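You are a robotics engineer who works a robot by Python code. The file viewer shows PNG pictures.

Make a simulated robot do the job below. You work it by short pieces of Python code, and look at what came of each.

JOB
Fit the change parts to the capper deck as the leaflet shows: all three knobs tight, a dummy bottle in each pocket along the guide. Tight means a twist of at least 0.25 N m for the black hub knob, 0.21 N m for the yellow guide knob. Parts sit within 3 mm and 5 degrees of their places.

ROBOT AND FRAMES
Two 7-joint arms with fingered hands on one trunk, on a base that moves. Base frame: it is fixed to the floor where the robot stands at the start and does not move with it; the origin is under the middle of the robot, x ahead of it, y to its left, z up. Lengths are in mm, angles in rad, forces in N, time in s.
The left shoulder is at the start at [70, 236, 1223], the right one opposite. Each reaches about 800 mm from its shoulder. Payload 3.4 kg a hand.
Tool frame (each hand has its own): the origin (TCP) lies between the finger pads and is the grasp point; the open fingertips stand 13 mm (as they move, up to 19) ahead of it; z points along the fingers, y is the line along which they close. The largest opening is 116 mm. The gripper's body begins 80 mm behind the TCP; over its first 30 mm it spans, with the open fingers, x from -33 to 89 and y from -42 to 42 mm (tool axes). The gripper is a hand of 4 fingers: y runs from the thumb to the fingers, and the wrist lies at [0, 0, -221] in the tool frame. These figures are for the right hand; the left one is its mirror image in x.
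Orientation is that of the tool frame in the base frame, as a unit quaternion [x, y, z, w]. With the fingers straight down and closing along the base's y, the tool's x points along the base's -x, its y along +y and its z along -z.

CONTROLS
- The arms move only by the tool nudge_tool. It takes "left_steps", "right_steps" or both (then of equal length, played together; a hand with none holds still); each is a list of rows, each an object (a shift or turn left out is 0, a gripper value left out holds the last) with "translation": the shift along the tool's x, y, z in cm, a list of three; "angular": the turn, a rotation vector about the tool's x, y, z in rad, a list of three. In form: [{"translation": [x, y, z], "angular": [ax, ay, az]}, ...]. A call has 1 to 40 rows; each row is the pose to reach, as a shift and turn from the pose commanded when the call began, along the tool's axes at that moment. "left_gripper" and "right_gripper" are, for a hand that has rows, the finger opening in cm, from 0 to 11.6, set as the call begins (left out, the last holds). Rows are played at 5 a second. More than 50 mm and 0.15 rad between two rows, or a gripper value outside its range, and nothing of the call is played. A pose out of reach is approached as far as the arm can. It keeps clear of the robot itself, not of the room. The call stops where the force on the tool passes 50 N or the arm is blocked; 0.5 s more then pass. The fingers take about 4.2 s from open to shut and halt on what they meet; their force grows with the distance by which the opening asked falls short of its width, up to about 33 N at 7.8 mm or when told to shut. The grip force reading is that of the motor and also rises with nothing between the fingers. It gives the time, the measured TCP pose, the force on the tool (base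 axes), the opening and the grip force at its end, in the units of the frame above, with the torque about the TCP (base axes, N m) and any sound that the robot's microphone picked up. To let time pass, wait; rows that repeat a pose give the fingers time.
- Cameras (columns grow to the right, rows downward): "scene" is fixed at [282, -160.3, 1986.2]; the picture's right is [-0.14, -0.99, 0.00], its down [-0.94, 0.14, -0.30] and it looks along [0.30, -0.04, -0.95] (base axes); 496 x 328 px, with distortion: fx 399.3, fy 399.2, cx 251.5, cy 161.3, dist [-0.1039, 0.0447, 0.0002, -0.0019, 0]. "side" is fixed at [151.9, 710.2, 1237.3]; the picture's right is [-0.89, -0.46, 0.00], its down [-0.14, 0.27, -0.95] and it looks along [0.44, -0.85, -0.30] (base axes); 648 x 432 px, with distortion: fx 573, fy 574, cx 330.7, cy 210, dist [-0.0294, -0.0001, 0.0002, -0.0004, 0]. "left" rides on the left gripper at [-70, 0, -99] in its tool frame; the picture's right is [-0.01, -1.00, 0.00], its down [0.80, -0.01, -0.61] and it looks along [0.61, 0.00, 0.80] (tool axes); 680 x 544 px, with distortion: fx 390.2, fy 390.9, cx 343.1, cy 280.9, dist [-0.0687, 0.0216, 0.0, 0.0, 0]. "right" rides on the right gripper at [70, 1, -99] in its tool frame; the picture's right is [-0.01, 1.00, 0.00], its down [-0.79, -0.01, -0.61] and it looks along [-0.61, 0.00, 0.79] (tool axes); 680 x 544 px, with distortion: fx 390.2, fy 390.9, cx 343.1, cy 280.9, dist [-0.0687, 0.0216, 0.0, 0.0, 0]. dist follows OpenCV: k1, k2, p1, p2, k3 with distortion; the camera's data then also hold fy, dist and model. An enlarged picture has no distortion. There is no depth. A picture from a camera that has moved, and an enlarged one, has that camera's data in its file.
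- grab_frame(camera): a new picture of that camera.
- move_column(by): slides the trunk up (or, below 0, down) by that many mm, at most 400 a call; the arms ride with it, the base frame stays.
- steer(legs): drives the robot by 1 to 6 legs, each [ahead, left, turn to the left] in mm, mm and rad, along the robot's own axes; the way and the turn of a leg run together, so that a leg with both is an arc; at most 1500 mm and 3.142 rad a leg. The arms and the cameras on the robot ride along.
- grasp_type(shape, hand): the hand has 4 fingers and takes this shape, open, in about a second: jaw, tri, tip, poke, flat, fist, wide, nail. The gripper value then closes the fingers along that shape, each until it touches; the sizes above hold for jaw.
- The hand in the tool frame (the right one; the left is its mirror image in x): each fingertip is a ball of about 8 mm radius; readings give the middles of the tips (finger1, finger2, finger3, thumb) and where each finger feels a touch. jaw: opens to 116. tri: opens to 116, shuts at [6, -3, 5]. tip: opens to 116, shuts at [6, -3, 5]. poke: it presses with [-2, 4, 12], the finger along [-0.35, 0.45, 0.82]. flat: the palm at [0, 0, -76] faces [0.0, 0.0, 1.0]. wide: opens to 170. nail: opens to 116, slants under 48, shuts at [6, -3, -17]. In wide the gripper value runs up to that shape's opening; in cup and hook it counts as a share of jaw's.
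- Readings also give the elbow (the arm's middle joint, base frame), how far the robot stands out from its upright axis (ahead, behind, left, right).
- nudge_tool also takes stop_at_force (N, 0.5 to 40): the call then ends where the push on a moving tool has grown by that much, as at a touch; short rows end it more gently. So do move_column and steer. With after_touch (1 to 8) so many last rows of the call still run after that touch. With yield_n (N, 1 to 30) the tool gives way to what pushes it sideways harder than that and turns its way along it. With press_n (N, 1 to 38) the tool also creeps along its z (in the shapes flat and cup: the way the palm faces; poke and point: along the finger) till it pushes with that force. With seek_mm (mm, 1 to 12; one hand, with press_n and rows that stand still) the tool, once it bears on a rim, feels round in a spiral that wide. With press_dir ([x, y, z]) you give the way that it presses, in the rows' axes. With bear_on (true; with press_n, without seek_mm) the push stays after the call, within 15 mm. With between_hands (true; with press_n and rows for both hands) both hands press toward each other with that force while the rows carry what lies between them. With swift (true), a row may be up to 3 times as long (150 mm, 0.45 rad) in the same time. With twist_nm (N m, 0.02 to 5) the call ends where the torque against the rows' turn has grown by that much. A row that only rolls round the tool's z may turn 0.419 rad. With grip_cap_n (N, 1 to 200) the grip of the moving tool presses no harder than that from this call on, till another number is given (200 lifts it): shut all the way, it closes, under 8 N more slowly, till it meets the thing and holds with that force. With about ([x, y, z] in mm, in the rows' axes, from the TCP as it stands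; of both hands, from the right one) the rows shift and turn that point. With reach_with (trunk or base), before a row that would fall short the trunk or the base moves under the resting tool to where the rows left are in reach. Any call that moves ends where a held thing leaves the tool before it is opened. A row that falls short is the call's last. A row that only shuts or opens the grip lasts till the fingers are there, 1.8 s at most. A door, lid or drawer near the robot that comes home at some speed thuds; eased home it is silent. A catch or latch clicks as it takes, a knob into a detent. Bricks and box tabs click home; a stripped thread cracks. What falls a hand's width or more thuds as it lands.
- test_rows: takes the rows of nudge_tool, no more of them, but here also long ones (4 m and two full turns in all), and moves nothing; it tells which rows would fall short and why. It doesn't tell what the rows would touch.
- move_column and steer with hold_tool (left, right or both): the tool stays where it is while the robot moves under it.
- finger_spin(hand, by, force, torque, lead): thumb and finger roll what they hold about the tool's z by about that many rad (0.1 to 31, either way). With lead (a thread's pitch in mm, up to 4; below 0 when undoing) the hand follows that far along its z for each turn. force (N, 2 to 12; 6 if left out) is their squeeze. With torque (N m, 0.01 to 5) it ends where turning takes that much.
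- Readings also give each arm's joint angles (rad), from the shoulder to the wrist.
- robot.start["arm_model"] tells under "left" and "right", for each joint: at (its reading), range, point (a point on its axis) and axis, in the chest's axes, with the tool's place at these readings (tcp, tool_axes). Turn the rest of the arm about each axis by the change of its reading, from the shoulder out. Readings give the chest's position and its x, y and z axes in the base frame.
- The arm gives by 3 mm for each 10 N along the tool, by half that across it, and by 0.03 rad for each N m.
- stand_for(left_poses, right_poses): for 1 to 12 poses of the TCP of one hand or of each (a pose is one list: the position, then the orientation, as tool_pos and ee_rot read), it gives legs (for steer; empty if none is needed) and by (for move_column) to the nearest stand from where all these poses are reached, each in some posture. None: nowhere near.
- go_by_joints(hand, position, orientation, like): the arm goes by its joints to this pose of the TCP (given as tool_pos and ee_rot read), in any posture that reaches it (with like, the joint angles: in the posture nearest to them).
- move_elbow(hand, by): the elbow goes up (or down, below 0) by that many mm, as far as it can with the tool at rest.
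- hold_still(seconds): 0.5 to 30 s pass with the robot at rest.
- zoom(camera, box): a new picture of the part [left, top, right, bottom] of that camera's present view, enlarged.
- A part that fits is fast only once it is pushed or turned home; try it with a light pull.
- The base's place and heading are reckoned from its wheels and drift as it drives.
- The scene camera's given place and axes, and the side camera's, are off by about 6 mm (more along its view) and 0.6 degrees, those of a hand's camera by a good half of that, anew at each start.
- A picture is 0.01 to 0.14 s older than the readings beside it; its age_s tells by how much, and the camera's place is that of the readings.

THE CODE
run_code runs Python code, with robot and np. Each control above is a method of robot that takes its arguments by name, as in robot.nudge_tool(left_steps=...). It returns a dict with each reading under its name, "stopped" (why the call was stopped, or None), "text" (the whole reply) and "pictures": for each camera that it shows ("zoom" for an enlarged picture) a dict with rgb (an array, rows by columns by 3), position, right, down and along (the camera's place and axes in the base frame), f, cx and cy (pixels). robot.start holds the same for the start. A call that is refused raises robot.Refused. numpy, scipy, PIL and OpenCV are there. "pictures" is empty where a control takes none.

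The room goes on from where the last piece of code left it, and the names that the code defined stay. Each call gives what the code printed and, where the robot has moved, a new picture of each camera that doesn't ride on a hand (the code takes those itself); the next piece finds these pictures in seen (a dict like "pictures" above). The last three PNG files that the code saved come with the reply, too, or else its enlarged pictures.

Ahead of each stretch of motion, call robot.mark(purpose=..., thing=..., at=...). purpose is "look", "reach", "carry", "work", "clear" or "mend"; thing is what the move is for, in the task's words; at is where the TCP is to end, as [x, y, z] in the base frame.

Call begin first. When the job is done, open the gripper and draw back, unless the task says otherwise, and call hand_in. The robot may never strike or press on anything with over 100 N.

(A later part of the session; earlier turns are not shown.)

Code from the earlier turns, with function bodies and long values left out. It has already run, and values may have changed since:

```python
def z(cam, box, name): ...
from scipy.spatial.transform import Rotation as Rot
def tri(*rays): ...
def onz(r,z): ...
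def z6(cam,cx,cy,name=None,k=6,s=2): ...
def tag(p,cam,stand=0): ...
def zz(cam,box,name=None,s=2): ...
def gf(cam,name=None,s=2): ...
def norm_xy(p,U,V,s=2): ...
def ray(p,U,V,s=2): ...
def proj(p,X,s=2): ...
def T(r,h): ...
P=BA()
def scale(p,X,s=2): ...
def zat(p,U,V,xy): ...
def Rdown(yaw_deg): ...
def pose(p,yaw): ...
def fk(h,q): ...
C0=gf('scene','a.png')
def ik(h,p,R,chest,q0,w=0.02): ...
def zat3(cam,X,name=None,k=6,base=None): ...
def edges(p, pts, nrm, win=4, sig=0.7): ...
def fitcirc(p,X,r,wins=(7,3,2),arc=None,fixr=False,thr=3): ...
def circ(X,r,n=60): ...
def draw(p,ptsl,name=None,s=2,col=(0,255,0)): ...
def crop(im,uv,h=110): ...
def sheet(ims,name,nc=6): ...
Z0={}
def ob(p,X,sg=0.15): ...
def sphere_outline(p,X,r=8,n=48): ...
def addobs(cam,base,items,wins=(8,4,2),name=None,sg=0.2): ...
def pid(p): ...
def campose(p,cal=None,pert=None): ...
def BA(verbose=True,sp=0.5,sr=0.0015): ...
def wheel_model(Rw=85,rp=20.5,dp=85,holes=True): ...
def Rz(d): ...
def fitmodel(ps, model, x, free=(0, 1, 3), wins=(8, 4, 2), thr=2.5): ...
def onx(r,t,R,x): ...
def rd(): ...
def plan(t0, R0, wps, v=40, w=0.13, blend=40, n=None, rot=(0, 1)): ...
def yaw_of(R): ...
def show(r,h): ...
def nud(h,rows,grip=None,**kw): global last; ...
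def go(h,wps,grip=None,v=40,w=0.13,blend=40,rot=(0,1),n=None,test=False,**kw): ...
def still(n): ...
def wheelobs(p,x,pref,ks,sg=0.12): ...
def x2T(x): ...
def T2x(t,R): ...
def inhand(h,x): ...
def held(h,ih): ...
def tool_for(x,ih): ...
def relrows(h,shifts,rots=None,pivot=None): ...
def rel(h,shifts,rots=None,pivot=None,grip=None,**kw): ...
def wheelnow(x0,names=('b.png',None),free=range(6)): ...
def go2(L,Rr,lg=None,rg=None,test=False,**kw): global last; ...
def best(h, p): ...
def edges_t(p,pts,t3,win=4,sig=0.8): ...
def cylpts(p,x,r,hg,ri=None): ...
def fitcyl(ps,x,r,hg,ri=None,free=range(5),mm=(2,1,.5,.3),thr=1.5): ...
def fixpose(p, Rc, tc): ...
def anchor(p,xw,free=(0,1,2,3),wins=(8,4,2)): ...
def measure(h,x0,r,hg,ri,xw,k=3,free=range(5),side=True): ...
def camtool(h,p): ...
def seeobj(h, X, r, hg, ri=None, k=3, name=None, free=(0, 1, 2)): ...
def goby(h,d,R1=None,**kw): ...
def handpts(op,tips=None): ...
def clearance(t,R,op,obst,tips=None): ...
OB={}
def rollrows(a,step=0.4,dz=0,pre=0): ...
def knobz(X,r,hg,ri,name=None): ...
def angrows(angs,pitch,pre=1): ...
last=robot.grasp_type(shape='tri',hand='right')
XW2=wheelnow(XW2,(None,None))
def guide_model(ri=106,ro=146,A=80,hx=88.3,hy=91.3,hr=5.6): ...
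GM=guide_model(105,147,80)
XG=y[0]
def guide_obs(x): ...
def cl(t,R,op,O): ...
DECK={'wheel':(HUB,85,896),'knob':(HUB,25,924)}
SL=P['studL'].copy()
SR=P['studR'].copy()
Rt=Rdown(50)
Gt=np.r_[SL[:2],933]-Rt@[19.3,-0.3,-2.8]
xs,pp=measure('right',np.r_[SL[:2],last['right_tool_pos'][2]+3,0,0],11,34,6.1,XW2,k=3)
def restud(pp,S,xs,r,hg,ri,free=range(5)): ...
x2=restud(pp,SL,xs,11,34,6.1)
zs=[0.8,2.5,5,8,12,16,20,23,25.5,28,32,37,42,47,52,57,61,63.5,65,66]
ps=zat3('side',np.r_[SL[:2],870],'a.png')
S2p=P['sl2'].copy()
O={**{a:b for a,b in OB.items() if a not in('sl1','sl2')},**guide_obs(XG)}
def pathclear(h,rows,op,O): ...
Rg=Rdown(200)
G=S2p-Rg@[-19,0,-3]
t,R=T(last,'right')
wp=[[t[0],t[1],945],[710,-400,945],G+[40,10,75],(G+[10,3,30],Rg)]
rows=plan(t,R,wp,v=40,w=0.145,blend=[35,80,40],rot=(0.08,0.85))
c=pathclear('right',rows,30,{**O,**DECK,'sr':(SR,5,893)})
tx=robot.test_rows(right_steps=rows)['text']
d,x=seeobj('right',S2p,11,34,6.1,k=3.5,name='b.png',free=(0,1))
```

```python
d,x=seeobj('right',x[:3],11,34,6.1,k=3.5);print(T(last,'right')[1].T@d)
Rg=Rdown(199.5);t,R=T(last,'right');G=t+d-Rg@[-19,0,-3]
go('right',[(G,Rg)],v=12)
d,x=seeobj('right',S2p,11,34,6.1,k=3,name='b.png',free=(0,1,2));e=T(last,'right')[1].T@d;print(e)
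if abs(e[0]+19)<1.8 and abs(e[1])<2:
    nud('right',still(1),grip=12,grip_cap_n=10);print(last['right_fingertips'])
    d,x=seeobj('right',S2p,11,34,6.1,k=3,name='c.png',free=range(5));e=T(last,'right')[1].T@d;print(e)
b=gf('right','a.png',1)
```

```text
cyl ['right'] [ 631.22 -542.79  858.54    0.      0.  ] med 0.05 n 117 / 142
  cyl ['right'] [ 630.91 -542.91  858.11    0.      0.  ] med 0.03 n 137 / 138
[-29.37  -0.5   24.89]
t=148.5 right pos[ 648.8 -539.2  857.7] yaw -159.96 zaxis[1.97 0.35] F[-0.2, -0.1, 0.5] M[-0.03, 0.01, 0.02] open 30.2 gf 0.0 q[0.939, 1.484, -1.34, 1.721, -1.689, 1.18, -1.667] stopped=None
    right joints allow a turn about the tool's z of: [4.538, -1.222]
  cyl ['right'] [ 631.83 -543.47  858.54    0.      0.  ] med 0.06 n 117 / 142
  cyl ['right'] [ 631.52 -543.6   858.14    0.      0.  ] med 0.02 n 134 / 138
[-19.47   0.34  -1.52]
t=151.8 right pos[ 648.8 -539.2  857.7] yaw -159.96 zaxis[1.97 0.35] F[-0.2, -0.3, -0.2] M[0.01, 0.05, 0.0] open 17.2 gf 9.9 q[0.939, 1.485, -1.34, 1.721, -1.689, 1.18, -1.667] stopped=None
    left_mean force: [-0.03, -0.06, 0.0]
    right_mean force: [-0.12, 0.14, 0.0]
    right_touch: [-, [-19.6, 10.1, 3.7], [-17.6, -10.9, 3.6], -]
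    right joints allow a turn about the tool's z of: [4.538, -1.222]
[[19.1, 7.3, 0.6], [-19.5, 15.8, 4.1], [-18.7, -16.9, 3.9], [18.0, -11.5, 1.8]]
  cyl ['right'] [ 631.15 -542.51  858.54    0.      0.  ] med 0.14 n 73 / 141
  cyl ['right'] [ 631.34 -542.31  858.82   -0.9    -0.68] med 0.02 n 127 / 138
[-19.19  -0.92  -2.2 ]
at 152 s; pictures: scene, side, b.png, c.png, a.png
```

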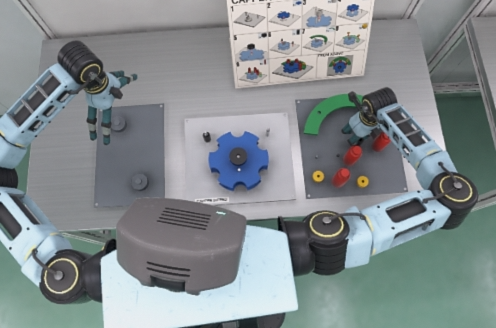

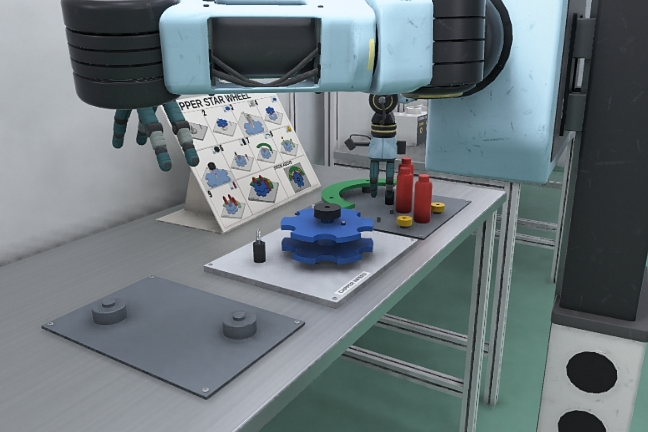

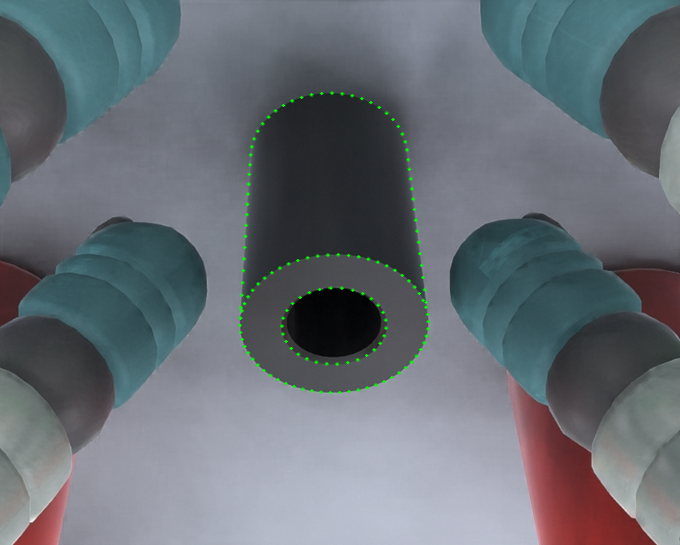

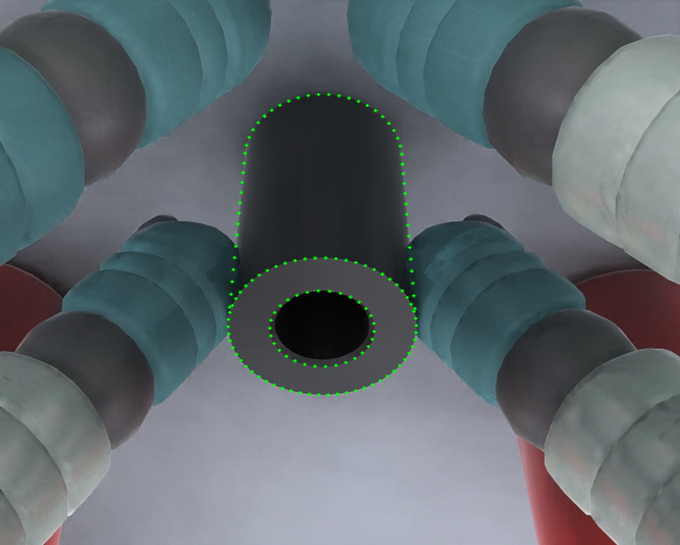

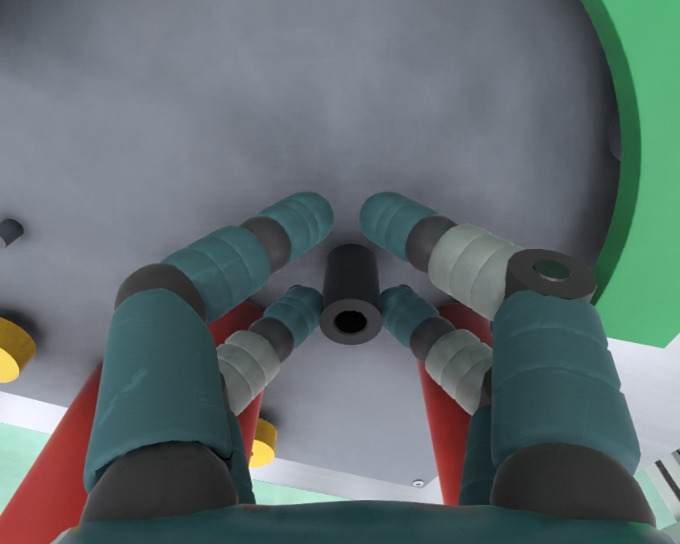

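```python
Rt=Rdown(135);Gt=np.r_[SR[:2],933]-Rt@[-19.2,-0.9,-2.2]
robot.mark(purpose='carry',thing='second black sleeve',at=list(Gt-[0,0,66]))
t,R=T(last,'right');wp=[t+[0,0,25],t+[40,15,70],Gt+[0,0,22],(Gt,Rt)]
rows=plan(t,R,wp,v=34,w=0.14,blend=[12,35,18],rot=(0.25,0.95))
c=pathclear('right',rows,18,{**O,**DECK});tx=robot.test_rows(right_steps=rows)['text'];print(len(rows),c,tx)
assert c[1]>5 and tx.startswith('every')
nud('right',rows)
xs,pp=measure('right',np.r_[SR[:2],last['right_tool_pos'][2]+2,0,0],11,34,6.1,XW2,k=3);print(SR)
x2=restud(pp,SR,xs,11,34,6.1)
```

```text
15 ('b2', 7.6) every row is in reach
right fingertips at the last pose, as now bent (base frame): [[716.0, -304.0, 929.0], [683.0, -284.0, 926.0], [707.0, -260.0, 926.0], [728.0, -291.0, 928.0]]
t=156.4 right pos[ 707.2 -285.7  930.1] yaw 134.46 zaxis[-5.53  2.32] F[-0.7, 0.3, 0.0] M[0.01, 0.01, 0.02] open 16.5 gf 10.0 q[1.152, 0.92, -1.295, 1.876, -1.824, 1.585, 0.14] stopped=None
    right_touch: [-, [-19.7, 10.1, 4.7], [-17.9, -11.9, 4.4], -]
    right joints allow a turn about the tool's z of: [2.967, -3.142]
  anchor [ 1.02  0.12 -0.37 -0.02  0.    0.  ] (0.25, 98)
  cyl ['right'] [ 693.81 -271.54  932.1     0.      0.  ] med 0.08 n 94 / 139
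  cyl ['right', 'side'] [ 693.39 -271.06  931.37   -0.28   -0.21] med 0.05 n 220 / 261
[ 692.73 -272.29  892.49]
  cyl ['right'] [ 692.32 -272.09  873.2     0.      0.  ] med 0.04 n 48 / 50
  cyl ['right', 'side'] [ 693.71 -271.23  931.28   -0.31   -0.19] med 0.02 n 233 / 262
at 156 s; pictures: scene, side, a.png, b.png, c.png
```

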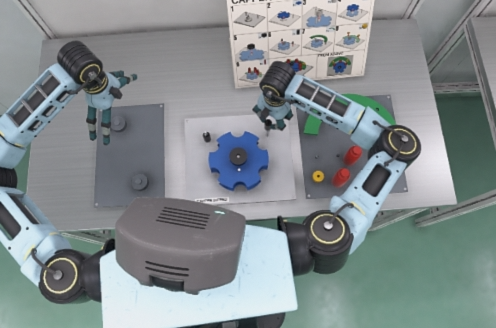

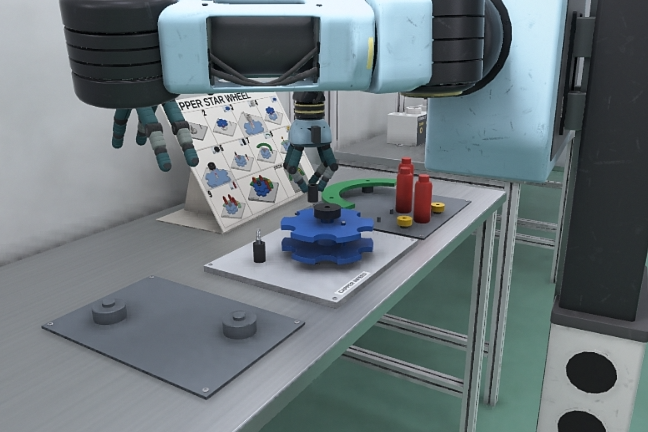

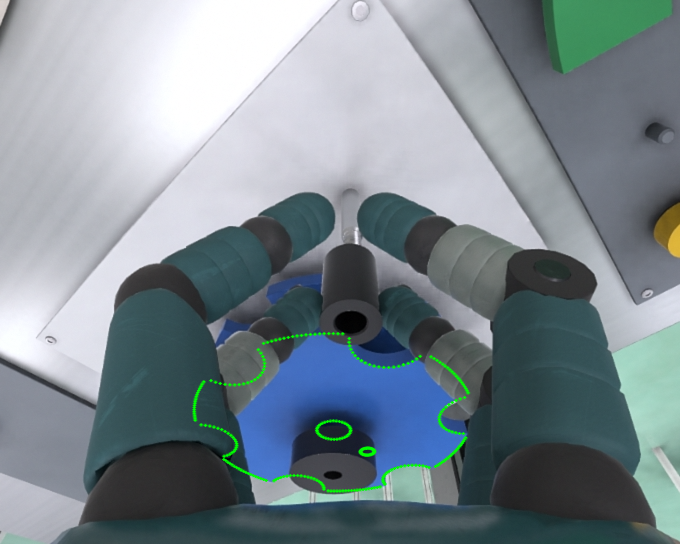

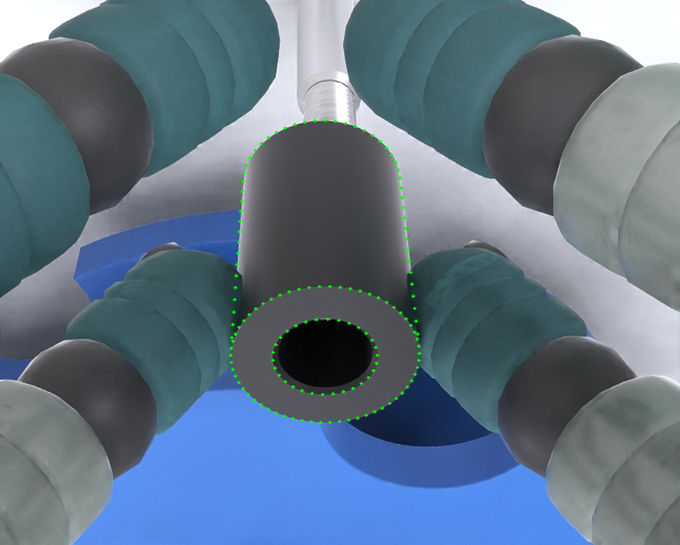

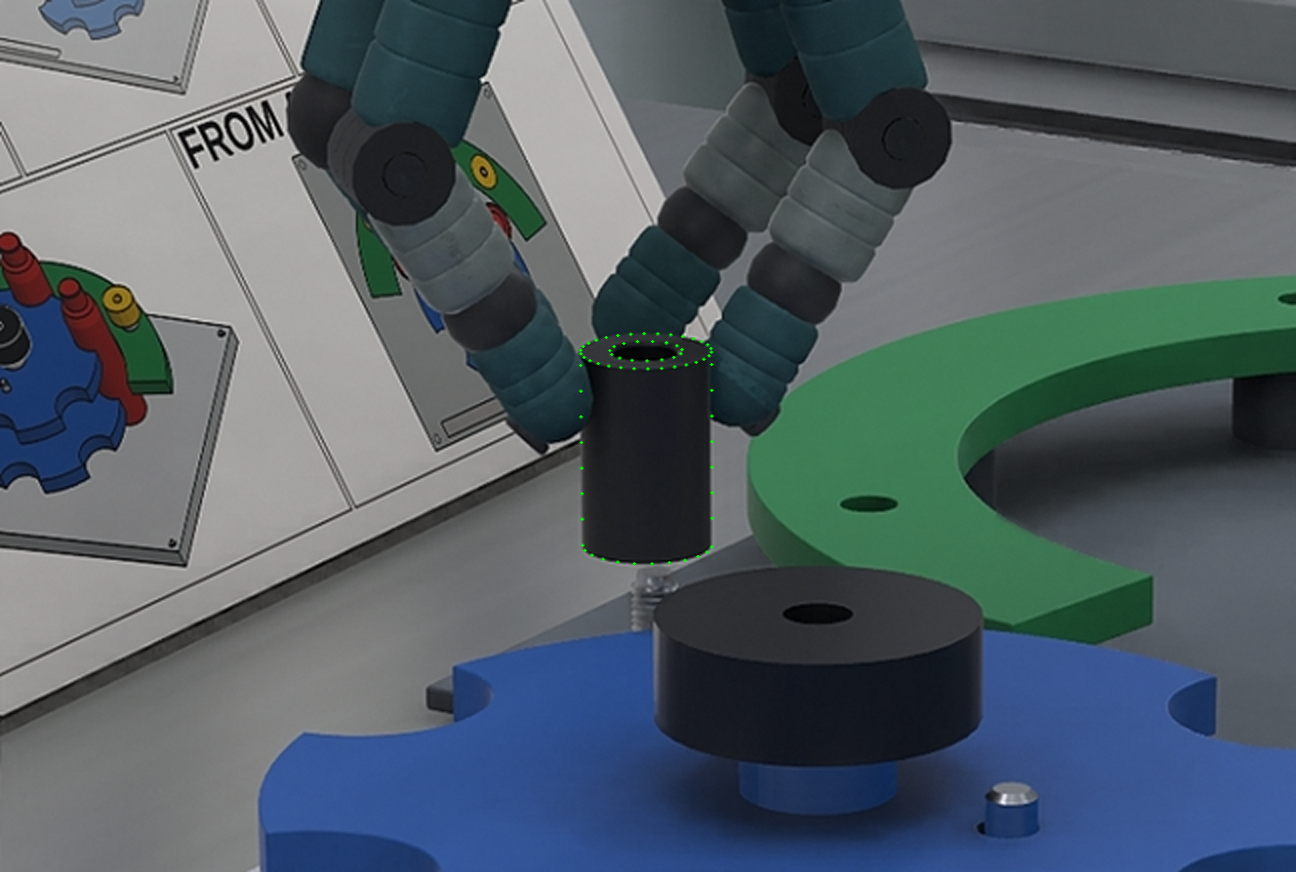

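```python
xm=(xs+x2)/2;d=SR[:2]-xm[:2]
zs=[0.8,2.5,5,8,12,16,20,23,25.5,28,32,37,42,47,52,57,61,63.5,65,66]
rel('right',[[d[0],d[1],-z] for z in zs],[-xm[3],-xm[4],0],pivot=xm[:3],stop_at_force=4)
b=gf('right');A=anchor(b,XW2);ph=fixpose(zat3('right',np.r_[SR[:2],855],k=2.5,base=b),*A)
x=fitcyl([ph],np.r_[SR[:2],866.3,0,0],11,34,6.1,free=(0,1,2));_=draw(ph,[cylpts(ph,x,11,34,6.1)[0]],'a.png',s=1)
```

```text
t=161.1 right pos[ 707.7 -285.9  863.7] yaw 134.46 zaxis[-7.38  3.1 ] F[-0.4, 0.8, 0.0] M[-0.02, 0.02, -0.03] open 15.2 gf 3.7 q[1.051, 0.887, -1.356, 1.791, -1.925, 1.452, 0.108] stopped=None
    right_touch: [-, [-18.6, 10.0, 4.7], [-18.0, -11.3, 4.0], -]
    right joints allow a turn about the tool's z of: [2.967, -3.142]
  anchor [ 0.08  0.   -1.07 -0.    0.    0.  ] (0.03, 50)
  cyl ['right'] [ 693.61 -273.06  866.06    0.      0.  ] med 0.06 n 106 / 125
at 161 s; pictures: scene, side, a.png
```

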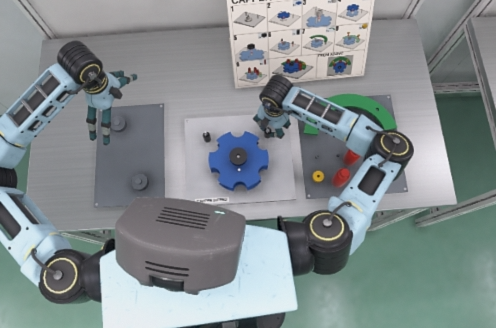

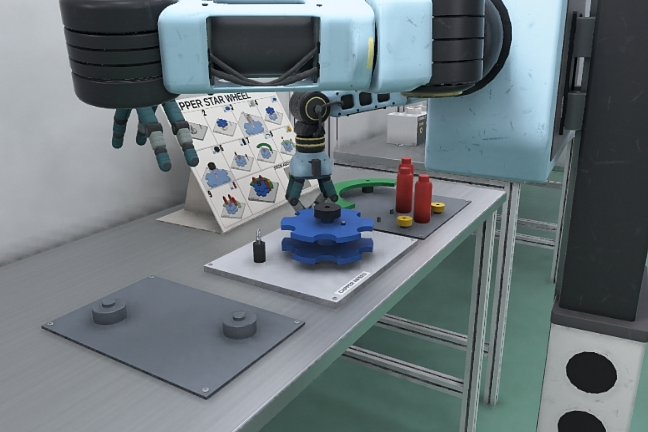

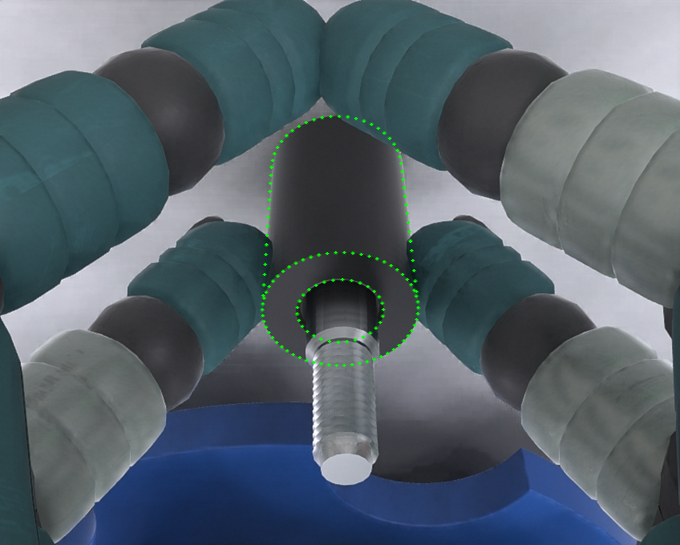

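```python
print(onz(ray(C0,471,176),822),onz(ray(C0,728,153),822))
robot.mark(purpose='clear',thing='second black sleeve',at=[707,-286,925])
nud('right',still(1),grip=30)
def Rx(d): return Rot.from_euler('x',d,degrees=True).as_matrix()
def guide_grip(x):
    Rg=Rdown(x[3]+90)@Rx(-10);return x[:3]+Rz(x[3])@[124.5,0,-6.0]-Rg@[0,0,4],Rg
G,Rg=guide_grip(XG);print(G,Rg[:,2])
robot.mark(purpose='reach',thing='green guide',at=list(G))
t,R=T(last,'right');wp=[[t[0],t[1],930],G+[0,0,78],(G+[0,0,35],Rg)]
go('right',wp,blend=[25,35],rot=(0.2,0.9),test=True)
go('right',wp,blend=[25,35],rot=(0.2,0.9),grip=58)
b=gf('right');ps=zat3('side',XG[:3]+[70,0,0],k=5);pc=zat3('scene',XG[:3]+[70,0,0],k=4)
y=fitmodel([ps,pc],GM,XG,free=range(4));print(y[0],y[2:])
y=fitmodel([b],GM,XG,free=range(4),wins=(12,6,3,2));print(y[0],y[2:]);_=draw(b,[y[1]],'a.png')
```

```text
[ 870.6  -197.35  822.  ] [ 854.9  -618.18  822.  ]
t=162.1 right pos[ 707.8 -285.8  863.7] yaw 134.46 zaxis[-7.38  3.1 ] F[0.2, 0.0, -0.3] M[-0.03, -0.02, 0.0] open 29.6 gf 0.1 q[1.051, 0.887, -1.356, 1.791, -1.925, 1.452, 0.108] stopped=None
    left_mean force: [0.17, -0.21, 0.1]
    right_mean force: [-0.06, 0.13, -0.07]
    right joints allow a turn about the tool's z of: [2.967, -3.142]
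[ 765.13 -532.13  852.82] [-0.17  0.01 -0.98]
12 every row is in reach
right fingertips at the last pose, as now bent (base frame): [[740.0, -551.0, 886.0], [743.0, -513.0, 886.0], [788.0, -516.0, 878.0], [785.0, -553.0, 878.0]]
t=165.2 right pos[ 765.4 -535.   887. ] yaw 85.96 zaxis[-174.16   17.46] F[-0.3, -0.4, 0.4] M[0.04, 0.01, 0.0] open 57.6 gf 0.0 q[1.157, 0.901, -1.229, 0.925, -1.766, 1.604, 0.063] stopped=None
    right joints allow a turn about the tool's z of: [2.967, -2.967]
[ 640.22 -522.58  854.75   -4.44    0.      0.  ] (0.21, 364)
[ 640.71 -521.62  854.56   -4.25    0.      0.  ] (0.2, 115)
at 165 s; pictures: scene, side, a.png
```

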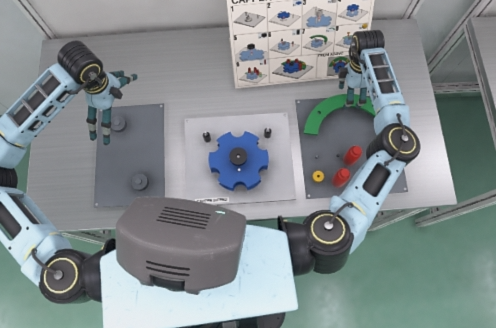

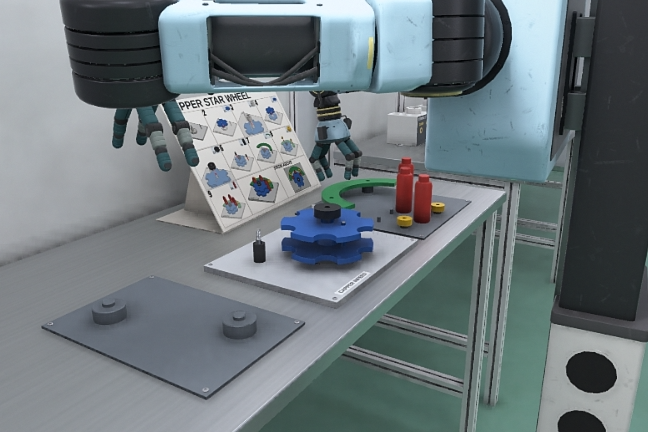

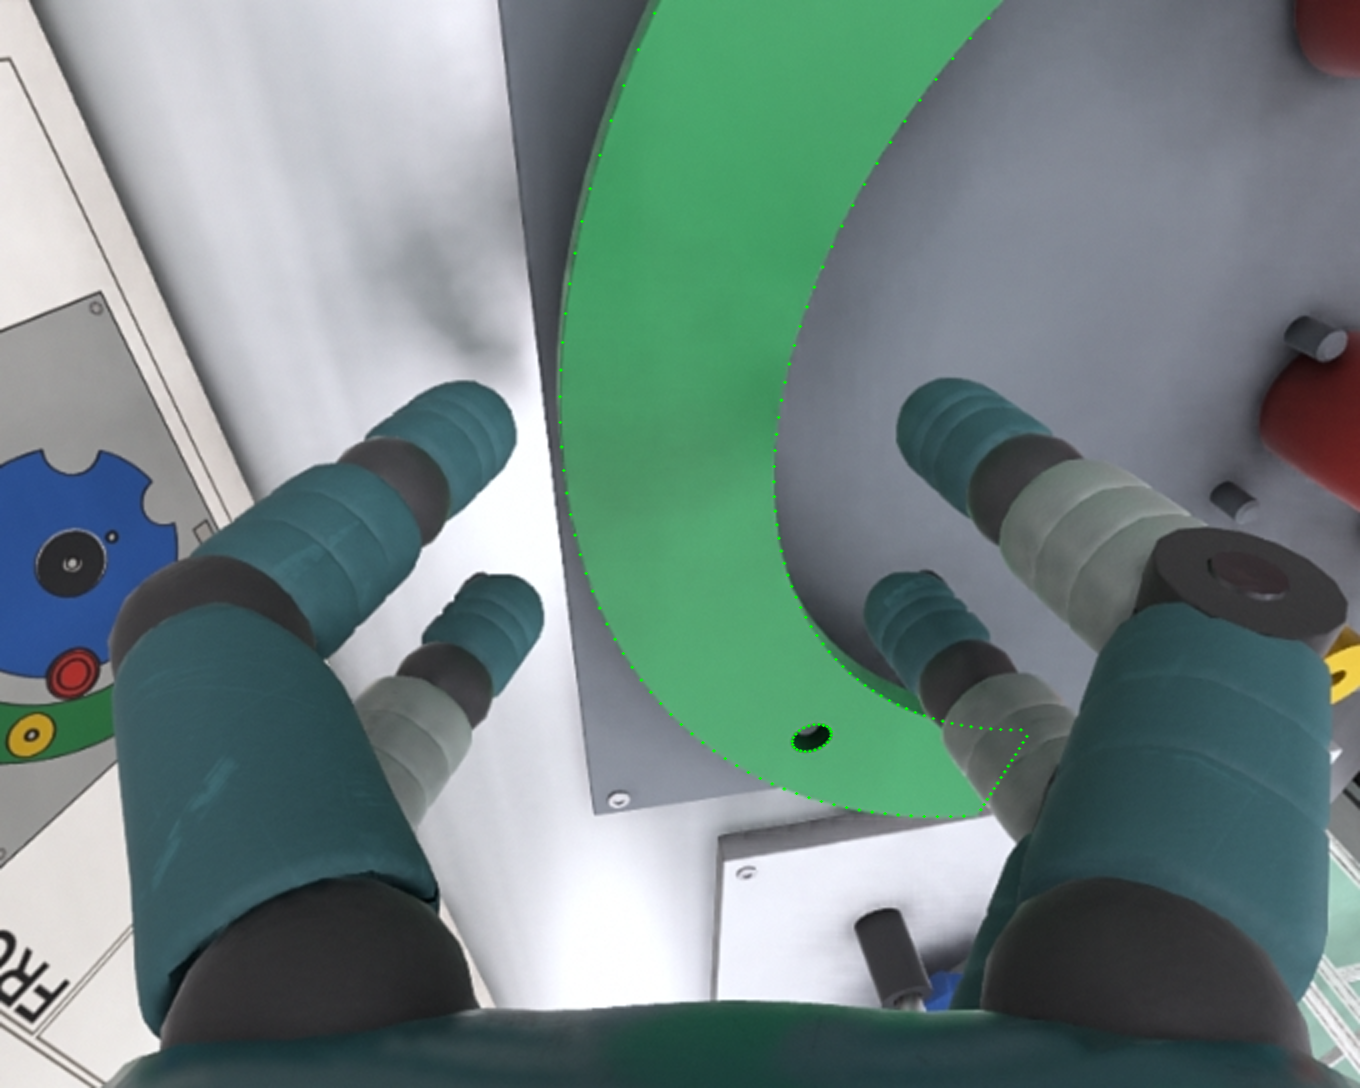

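```python
G,Rg=guide_grip(y[0]);d=G-camtool('right',b)[0];print(d)
goby('right',d-[0,0,0.3],Rg,v=14,grip=52)
b=gf('right');y=fitmodel([b],GM,XG,free=range(4),wins=(12,6,3,2));e=guide_grip(y[0])[0]-camtool('right',b)[0];print(y[0],y[2:],e)
ps=zat3('side',G,'b.png')
if np.abs(e).max()<1.5:
    rel('right',[e]*3,grip=25,grip_cap_n=20);print(last['right_fingertips'])
    b=gf('right');y=fitmodel([b],GM,XG,free=range(6),wins=(12,6,3,2));print(y[0],y[2:]);_=draw(b,[y[1]],'a.png',s=1)
    ps=zat3('side',G,'b.png')
```

```text
[ -0.78   2.33 -35.61]
t=167.2 right pos[ 765.7 -530.4  850.3] yaw 85.51 zaxis[-175.86   11.11] F[-0.6, 0.2, -0.6] M[-0.03, -0.04, 0.01] open 51.6 gf 0.2 q[1.105, 0.853, -1.241, 0.859, -1.773, 1.527, 0.051] stopped=None
    right joints allow a turn about the tool's z of: [2.967, -2.967]
[ 640.48 -520.9   853.91   -4.2     0.      0.  ] (0.24, 106) [ 0.02 -0.27  0.97]
t=168.8 right pos[ 764.1 -531.3  852.4] yaw 85.61 zaxis[-175.64   13.78] F[-0.9, -0.6, 0.4] M[-0.01, 0.0, 0.05] open 26.5 gf 0.1 q[1.105, 0.86, -1.239, 0.871, -1.772, 1.531, 0.056] stopped=stopped in row 3 (right hand): the held thing left the tool; the commanded pose is now the measured one
    left_mean force: [-0.01, 0.02, 0.12]
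    right_mean force: [-2.33, 0.16, 0.4]
    right joints allow a turn about the tool's z of: [2.967, -2.967]
    stopped in row 3 (right hand): the held thing left the tool; the commanded pose is now the measured one
[[19.6, 19.8, 3.8], [-19.4, 20.0, 4.1], [-19.3, -26.4, 5.8], [18.0, -19.8, 4.4]]
[ 640.89 -523.03  851.69   -1.44   -0.1    -5.61] (0.43, 32)
at 169 s; pictures: scene, side, a.png, b.png
```

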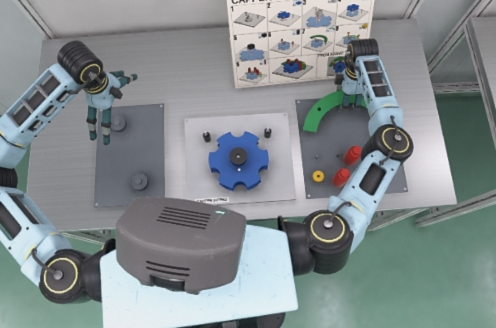

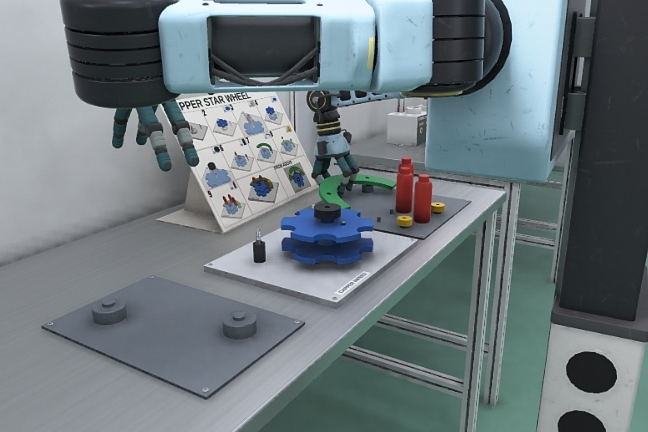

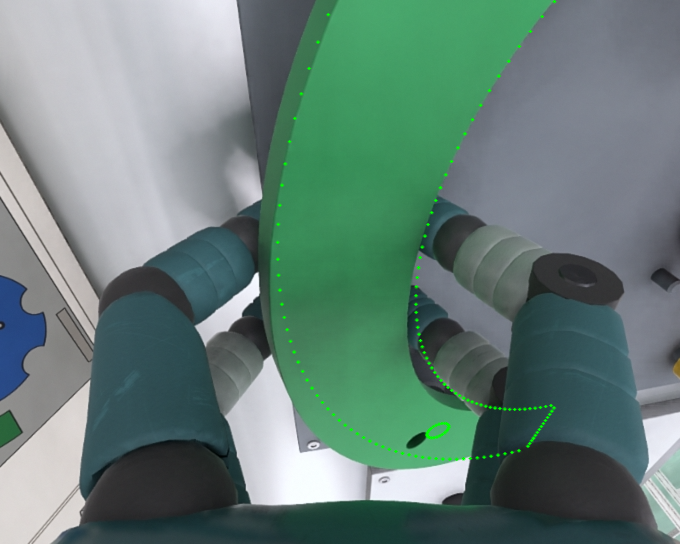

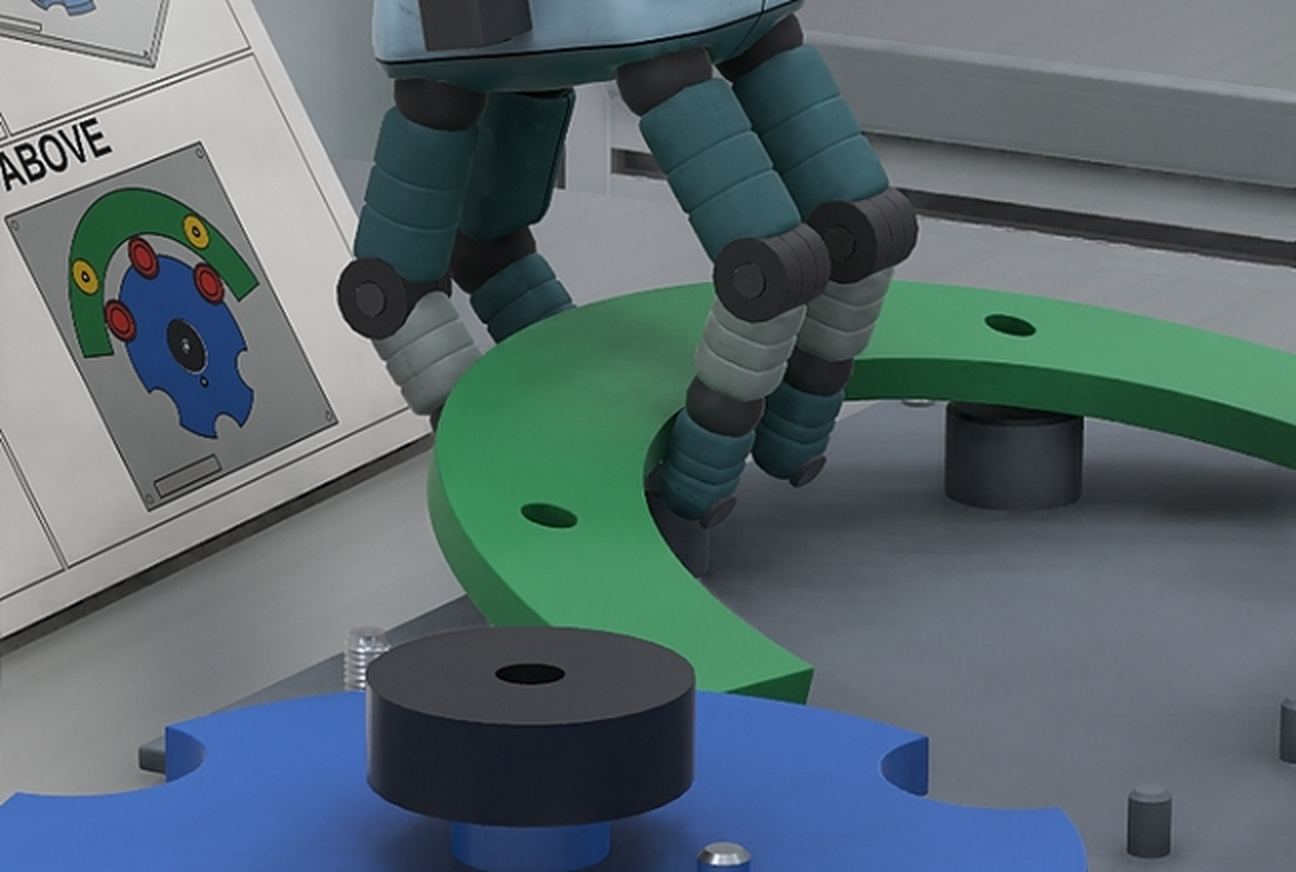

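```python
ps=zat3('side',XG[:3]+[70,0,0],k=4.5);pc=zat3('scene',XG[:3]+[70,0,0],k=4);b=gf('right')
res=[]
for ty in(-9,-12,-15):
  for z0 in (840,843,846):
    y=fitmodel([ps,pc,b],GM,np.r_[XG[0]+2,XG[1],z0,XG[3],0,ty],free=range(6),wins=(14,8,4,2));res.append(y)
y=max(res,key=lambda a:a[3]);print(y[0],y[2:])
a,B=x2T(y[0]);print([a+B@[88.3,s*91.3,-10] for s in(1,-1)],P['gL'],P['gR'])
draw(ps,[y[1]],'a.png');draw(pc,[y[1]],'b.png');draw(b,[y[1]],'c.png',s=1)
r=robot.grab_frame(camera='side');print(r['text'][:1500])
```

```text
[ 647.48 -520.28  842.47   -6.31   -0.98  -13.3 ] (0.23, 365)
[array([ 745.11, -439.21,  853.86]), array([ 725.24, -620.72,  852.33])] [ 735.14 -438.26  854.79] [ 721.15 -620.45  854.81]
taken
at 169 s; pictures: a.png, b.png, c.png
```

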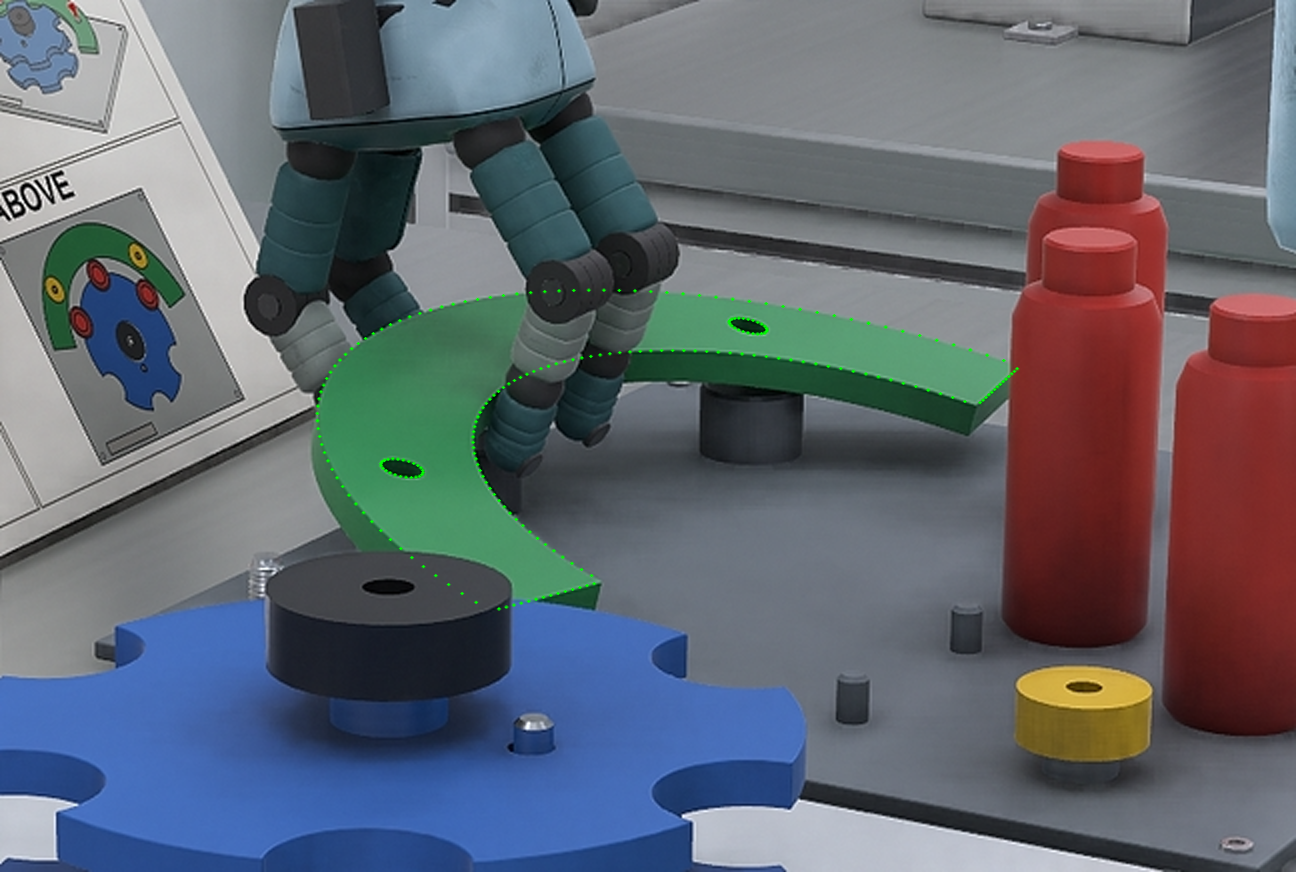

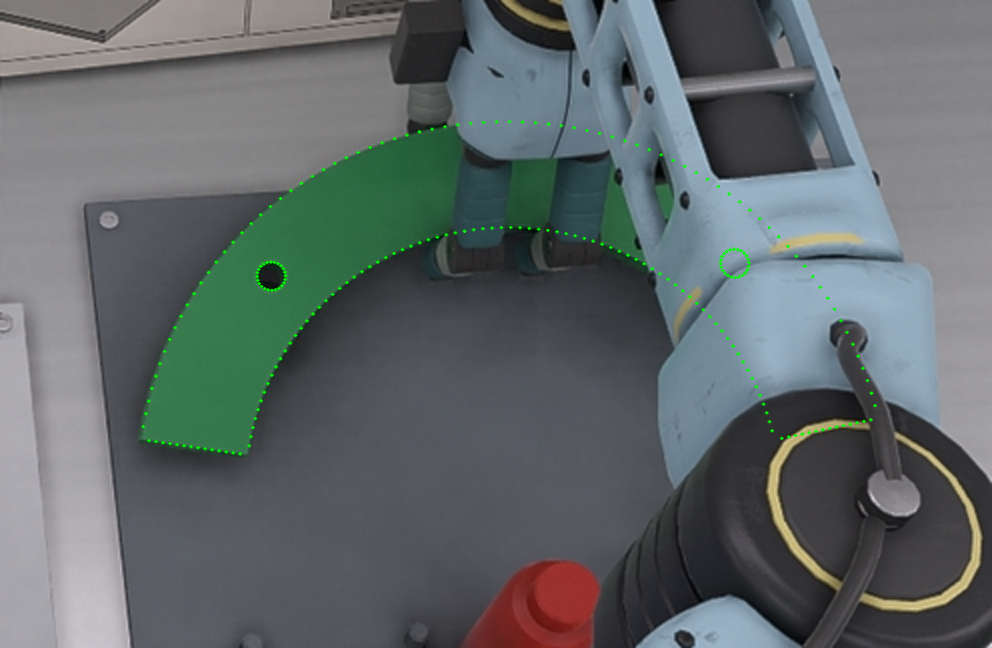

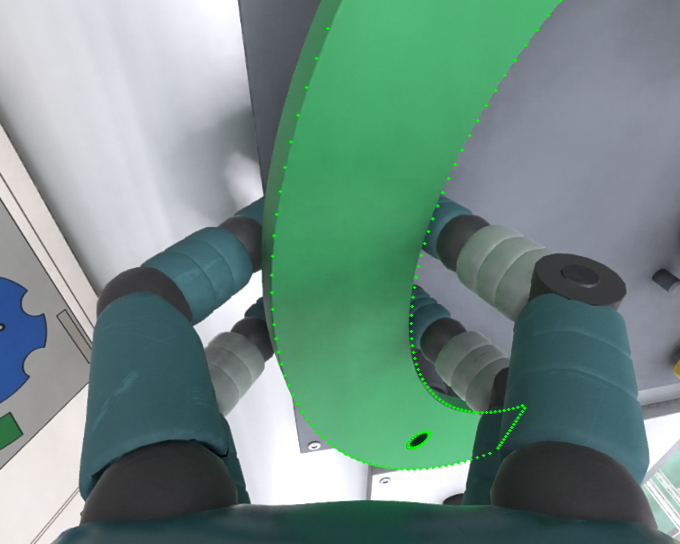

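```python
robot.mark(purpose='mend',thing='green guide',at=list(G))
piv=a+B@[88.3,0,-10]
fr=[0.25,0.6,0.9,1]
rel('right',[np.array([-7,0.6,0])*f for f in fr],[np.array([0,0,1.9])*f for f in fr],pivot=piv,grip=33)
def guidenow(x0,tilts=(0,),names=('a.png','b.png'),hand=True):
    c=x2T(x0)[0]+[70,0,0];ps=zat3('side',c,k=4.5);pc=zat3('scene',c,k=4);pp=[ps,pc]+([gf('right')] if hand else []);res=[]
    for ty in tilts:
        a,B=x2T(x0);pv=a+B@[88,0,0];Q=Rot.from_euler('y',ty,degrees=True).as_matrix()
        for dz in((0,) if len(tilts)==1 else(0,3,6)): res.append(fitmodel(pp,GM,T2x(pv+Q@(a-pv)+[0,0,dz],Q@B),free=range(6),wins=(14,8,4,2)))
    y=max(res,key=lambda a:a[3]);print('guide',y[0],y[2:]);a,B=x2T(y[0]);print('  hole bottoms',[a+B@[88.3,s*91.3,-10] for s in(1,-1)])
    draw(ps,[y[1][::2]],names[0]);draw(pc,[y[1][::2]],names[1]);return y[0]
xg=guidenow(XG,tilts=(-12,-8,-4,0))
```

```text
t=170.2 right pos[ 757.3 -529.5  853.2] yaw 87.32 zaxis[-175.85    8.34] F[1.0, -0.8, 0.2] M[0.0, -0.01, 0.0] open 34.5 gf 0.1 q[1.091, 0.894, -1.241, 0.937, -1.77, 1.529, 0.058] stopped=None
    right_touch: [-, -, [-18.0, -23.7, -9.3], -]
    right joints allow a turn about the tool's z of: [2.967, -2.967]
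guide [ 639.23 -523.08  840.15  355.65   -0.82  -10.74] (0.25, 359)
  hole bottoms [array([ 734.51, -438.76,  846.83]), array([ 720.66, -620.83,  846.83])]
at 170 s; pictures: scene, side, a.png, b.png
```

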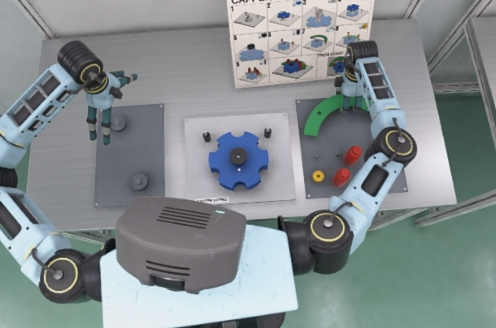

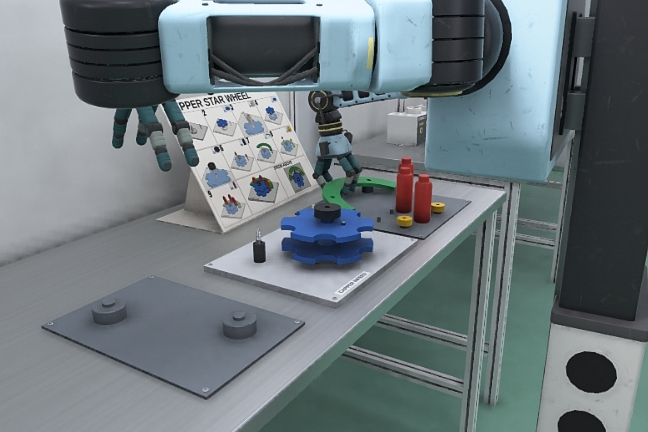

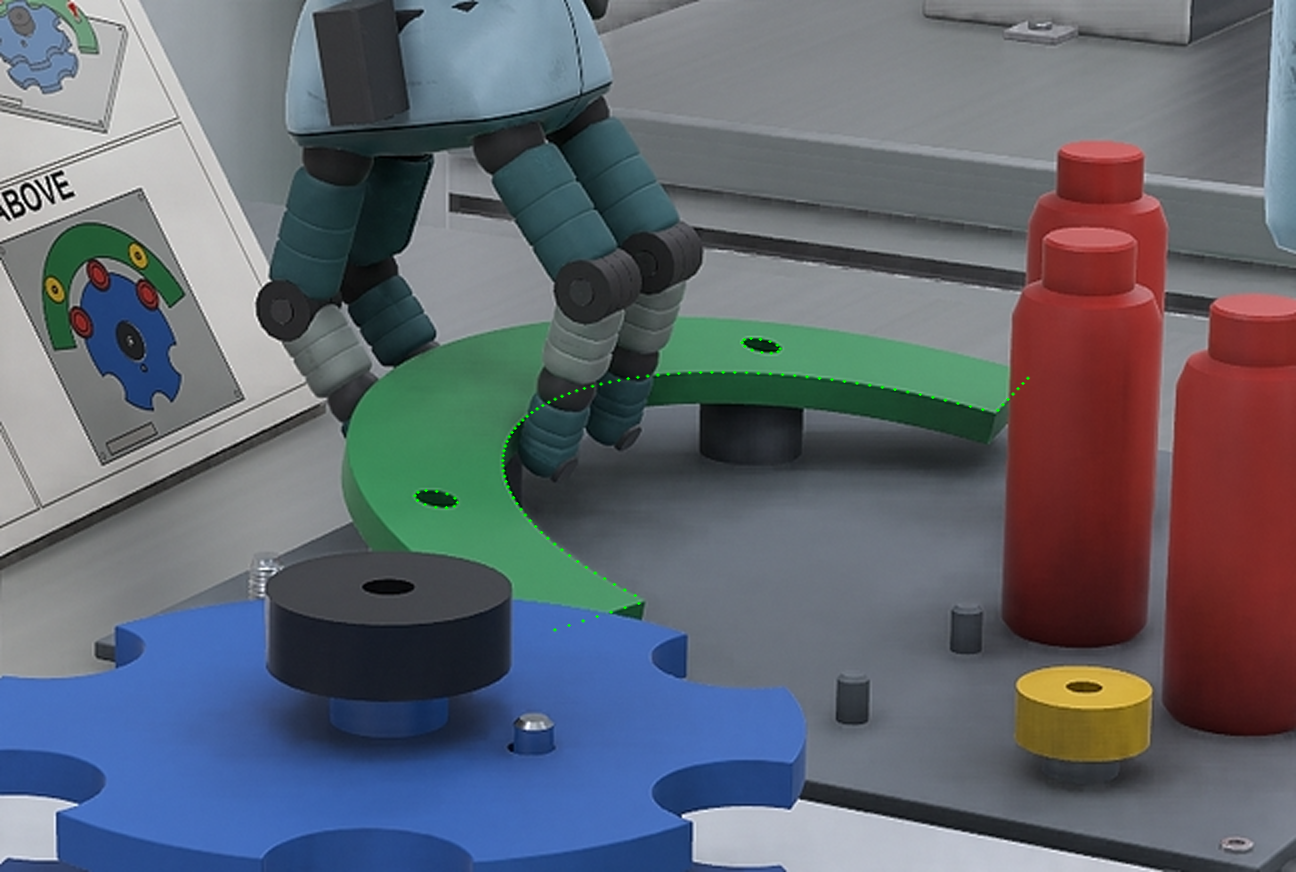

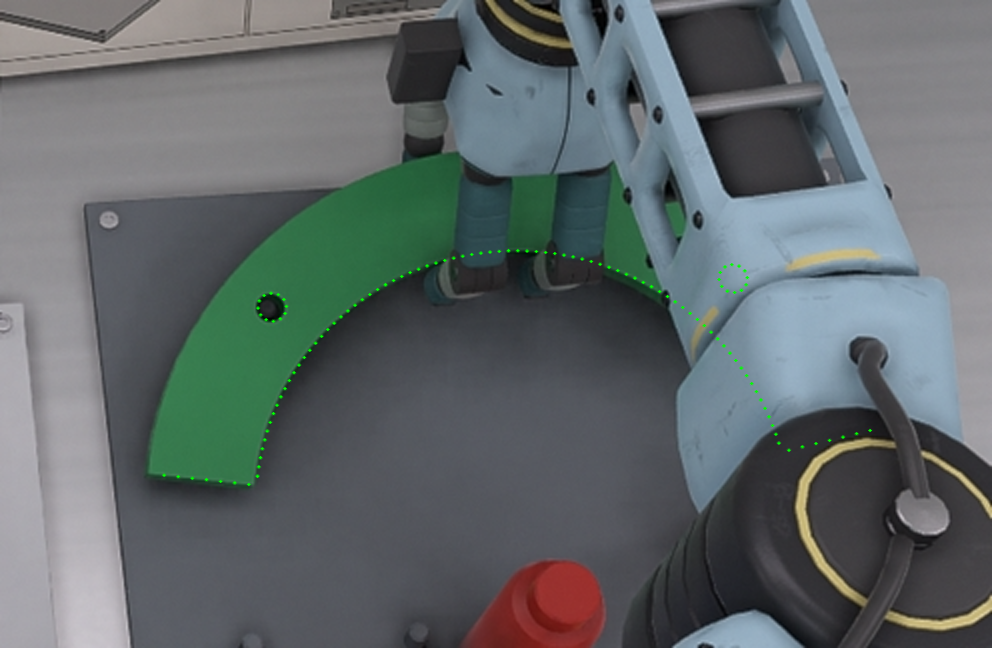

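```python
def guide_grip(x):
    Rg=Rdown(x[3]+90)@Rx(-4.5);return x[:3]+Rz(x[3])@[124.5,0,-4.2]-Rg@[0,0,4.3],Rg
G,Rg=guide_grip(XG)
t,R=T(last,'right');nud('right',plan(t,R,[(G,Rg)],n=5),grip=52)
xg=guidenow(XG,tilts=(-4,0))
b=gf('right');y=fitmodel([b],GM,xg,free=range(4),wins=(12,6,3,2));e=guide_grip(y[0])[0]-camtool('right',b)[0];print(y[0],y[2:],e)
print(last['right_fingertips'])
t,R=T(last,'right');t=guide_grip(xg)[0]-e
ps=zat3('side',G);_=draw(ps,[sphere_outline(ps,t+R@[x,y_,4.3]) for x in(19,-19) for y_ in(34,-34)],'c.png')
```

```text
t=171.6 right pos[ 763.7 -532.4  854.9] yaw 85.62 zaxis[-77.62   4.38] F[-0.5, -0.6, 0.0] M[0.0, 0.02, -0.01] open 52.2 gf 0.0 q[1.058, 0.972, -1.218, 1.058, -1.772, 1.436, 0.129] stopped=None
    right joints allow a turn about the tool's z of: [2.793, -3.142]
guide [ 639.57 -522.57  854.63  355.67    0.04   -0.01] (0.25, 372)
  hole bottoms [array([ 734.51, -438.18,  844.7 ]), array([ 720.74, -620.26,  844.57])]
[ 639.99 -521.41  853.71  355.65    0.04   -0.01] (0.22, 104) [-0.58 -0.13 -0.11]
[[18.8, 34.1, 5.1], [-18.8, 32.7, 4.0], [-18.6, -34.8, 3.5], [17.9, -34.9, 3.8]]
at 172 s; pictures: scene, side, a.png, b.png, c.png
```

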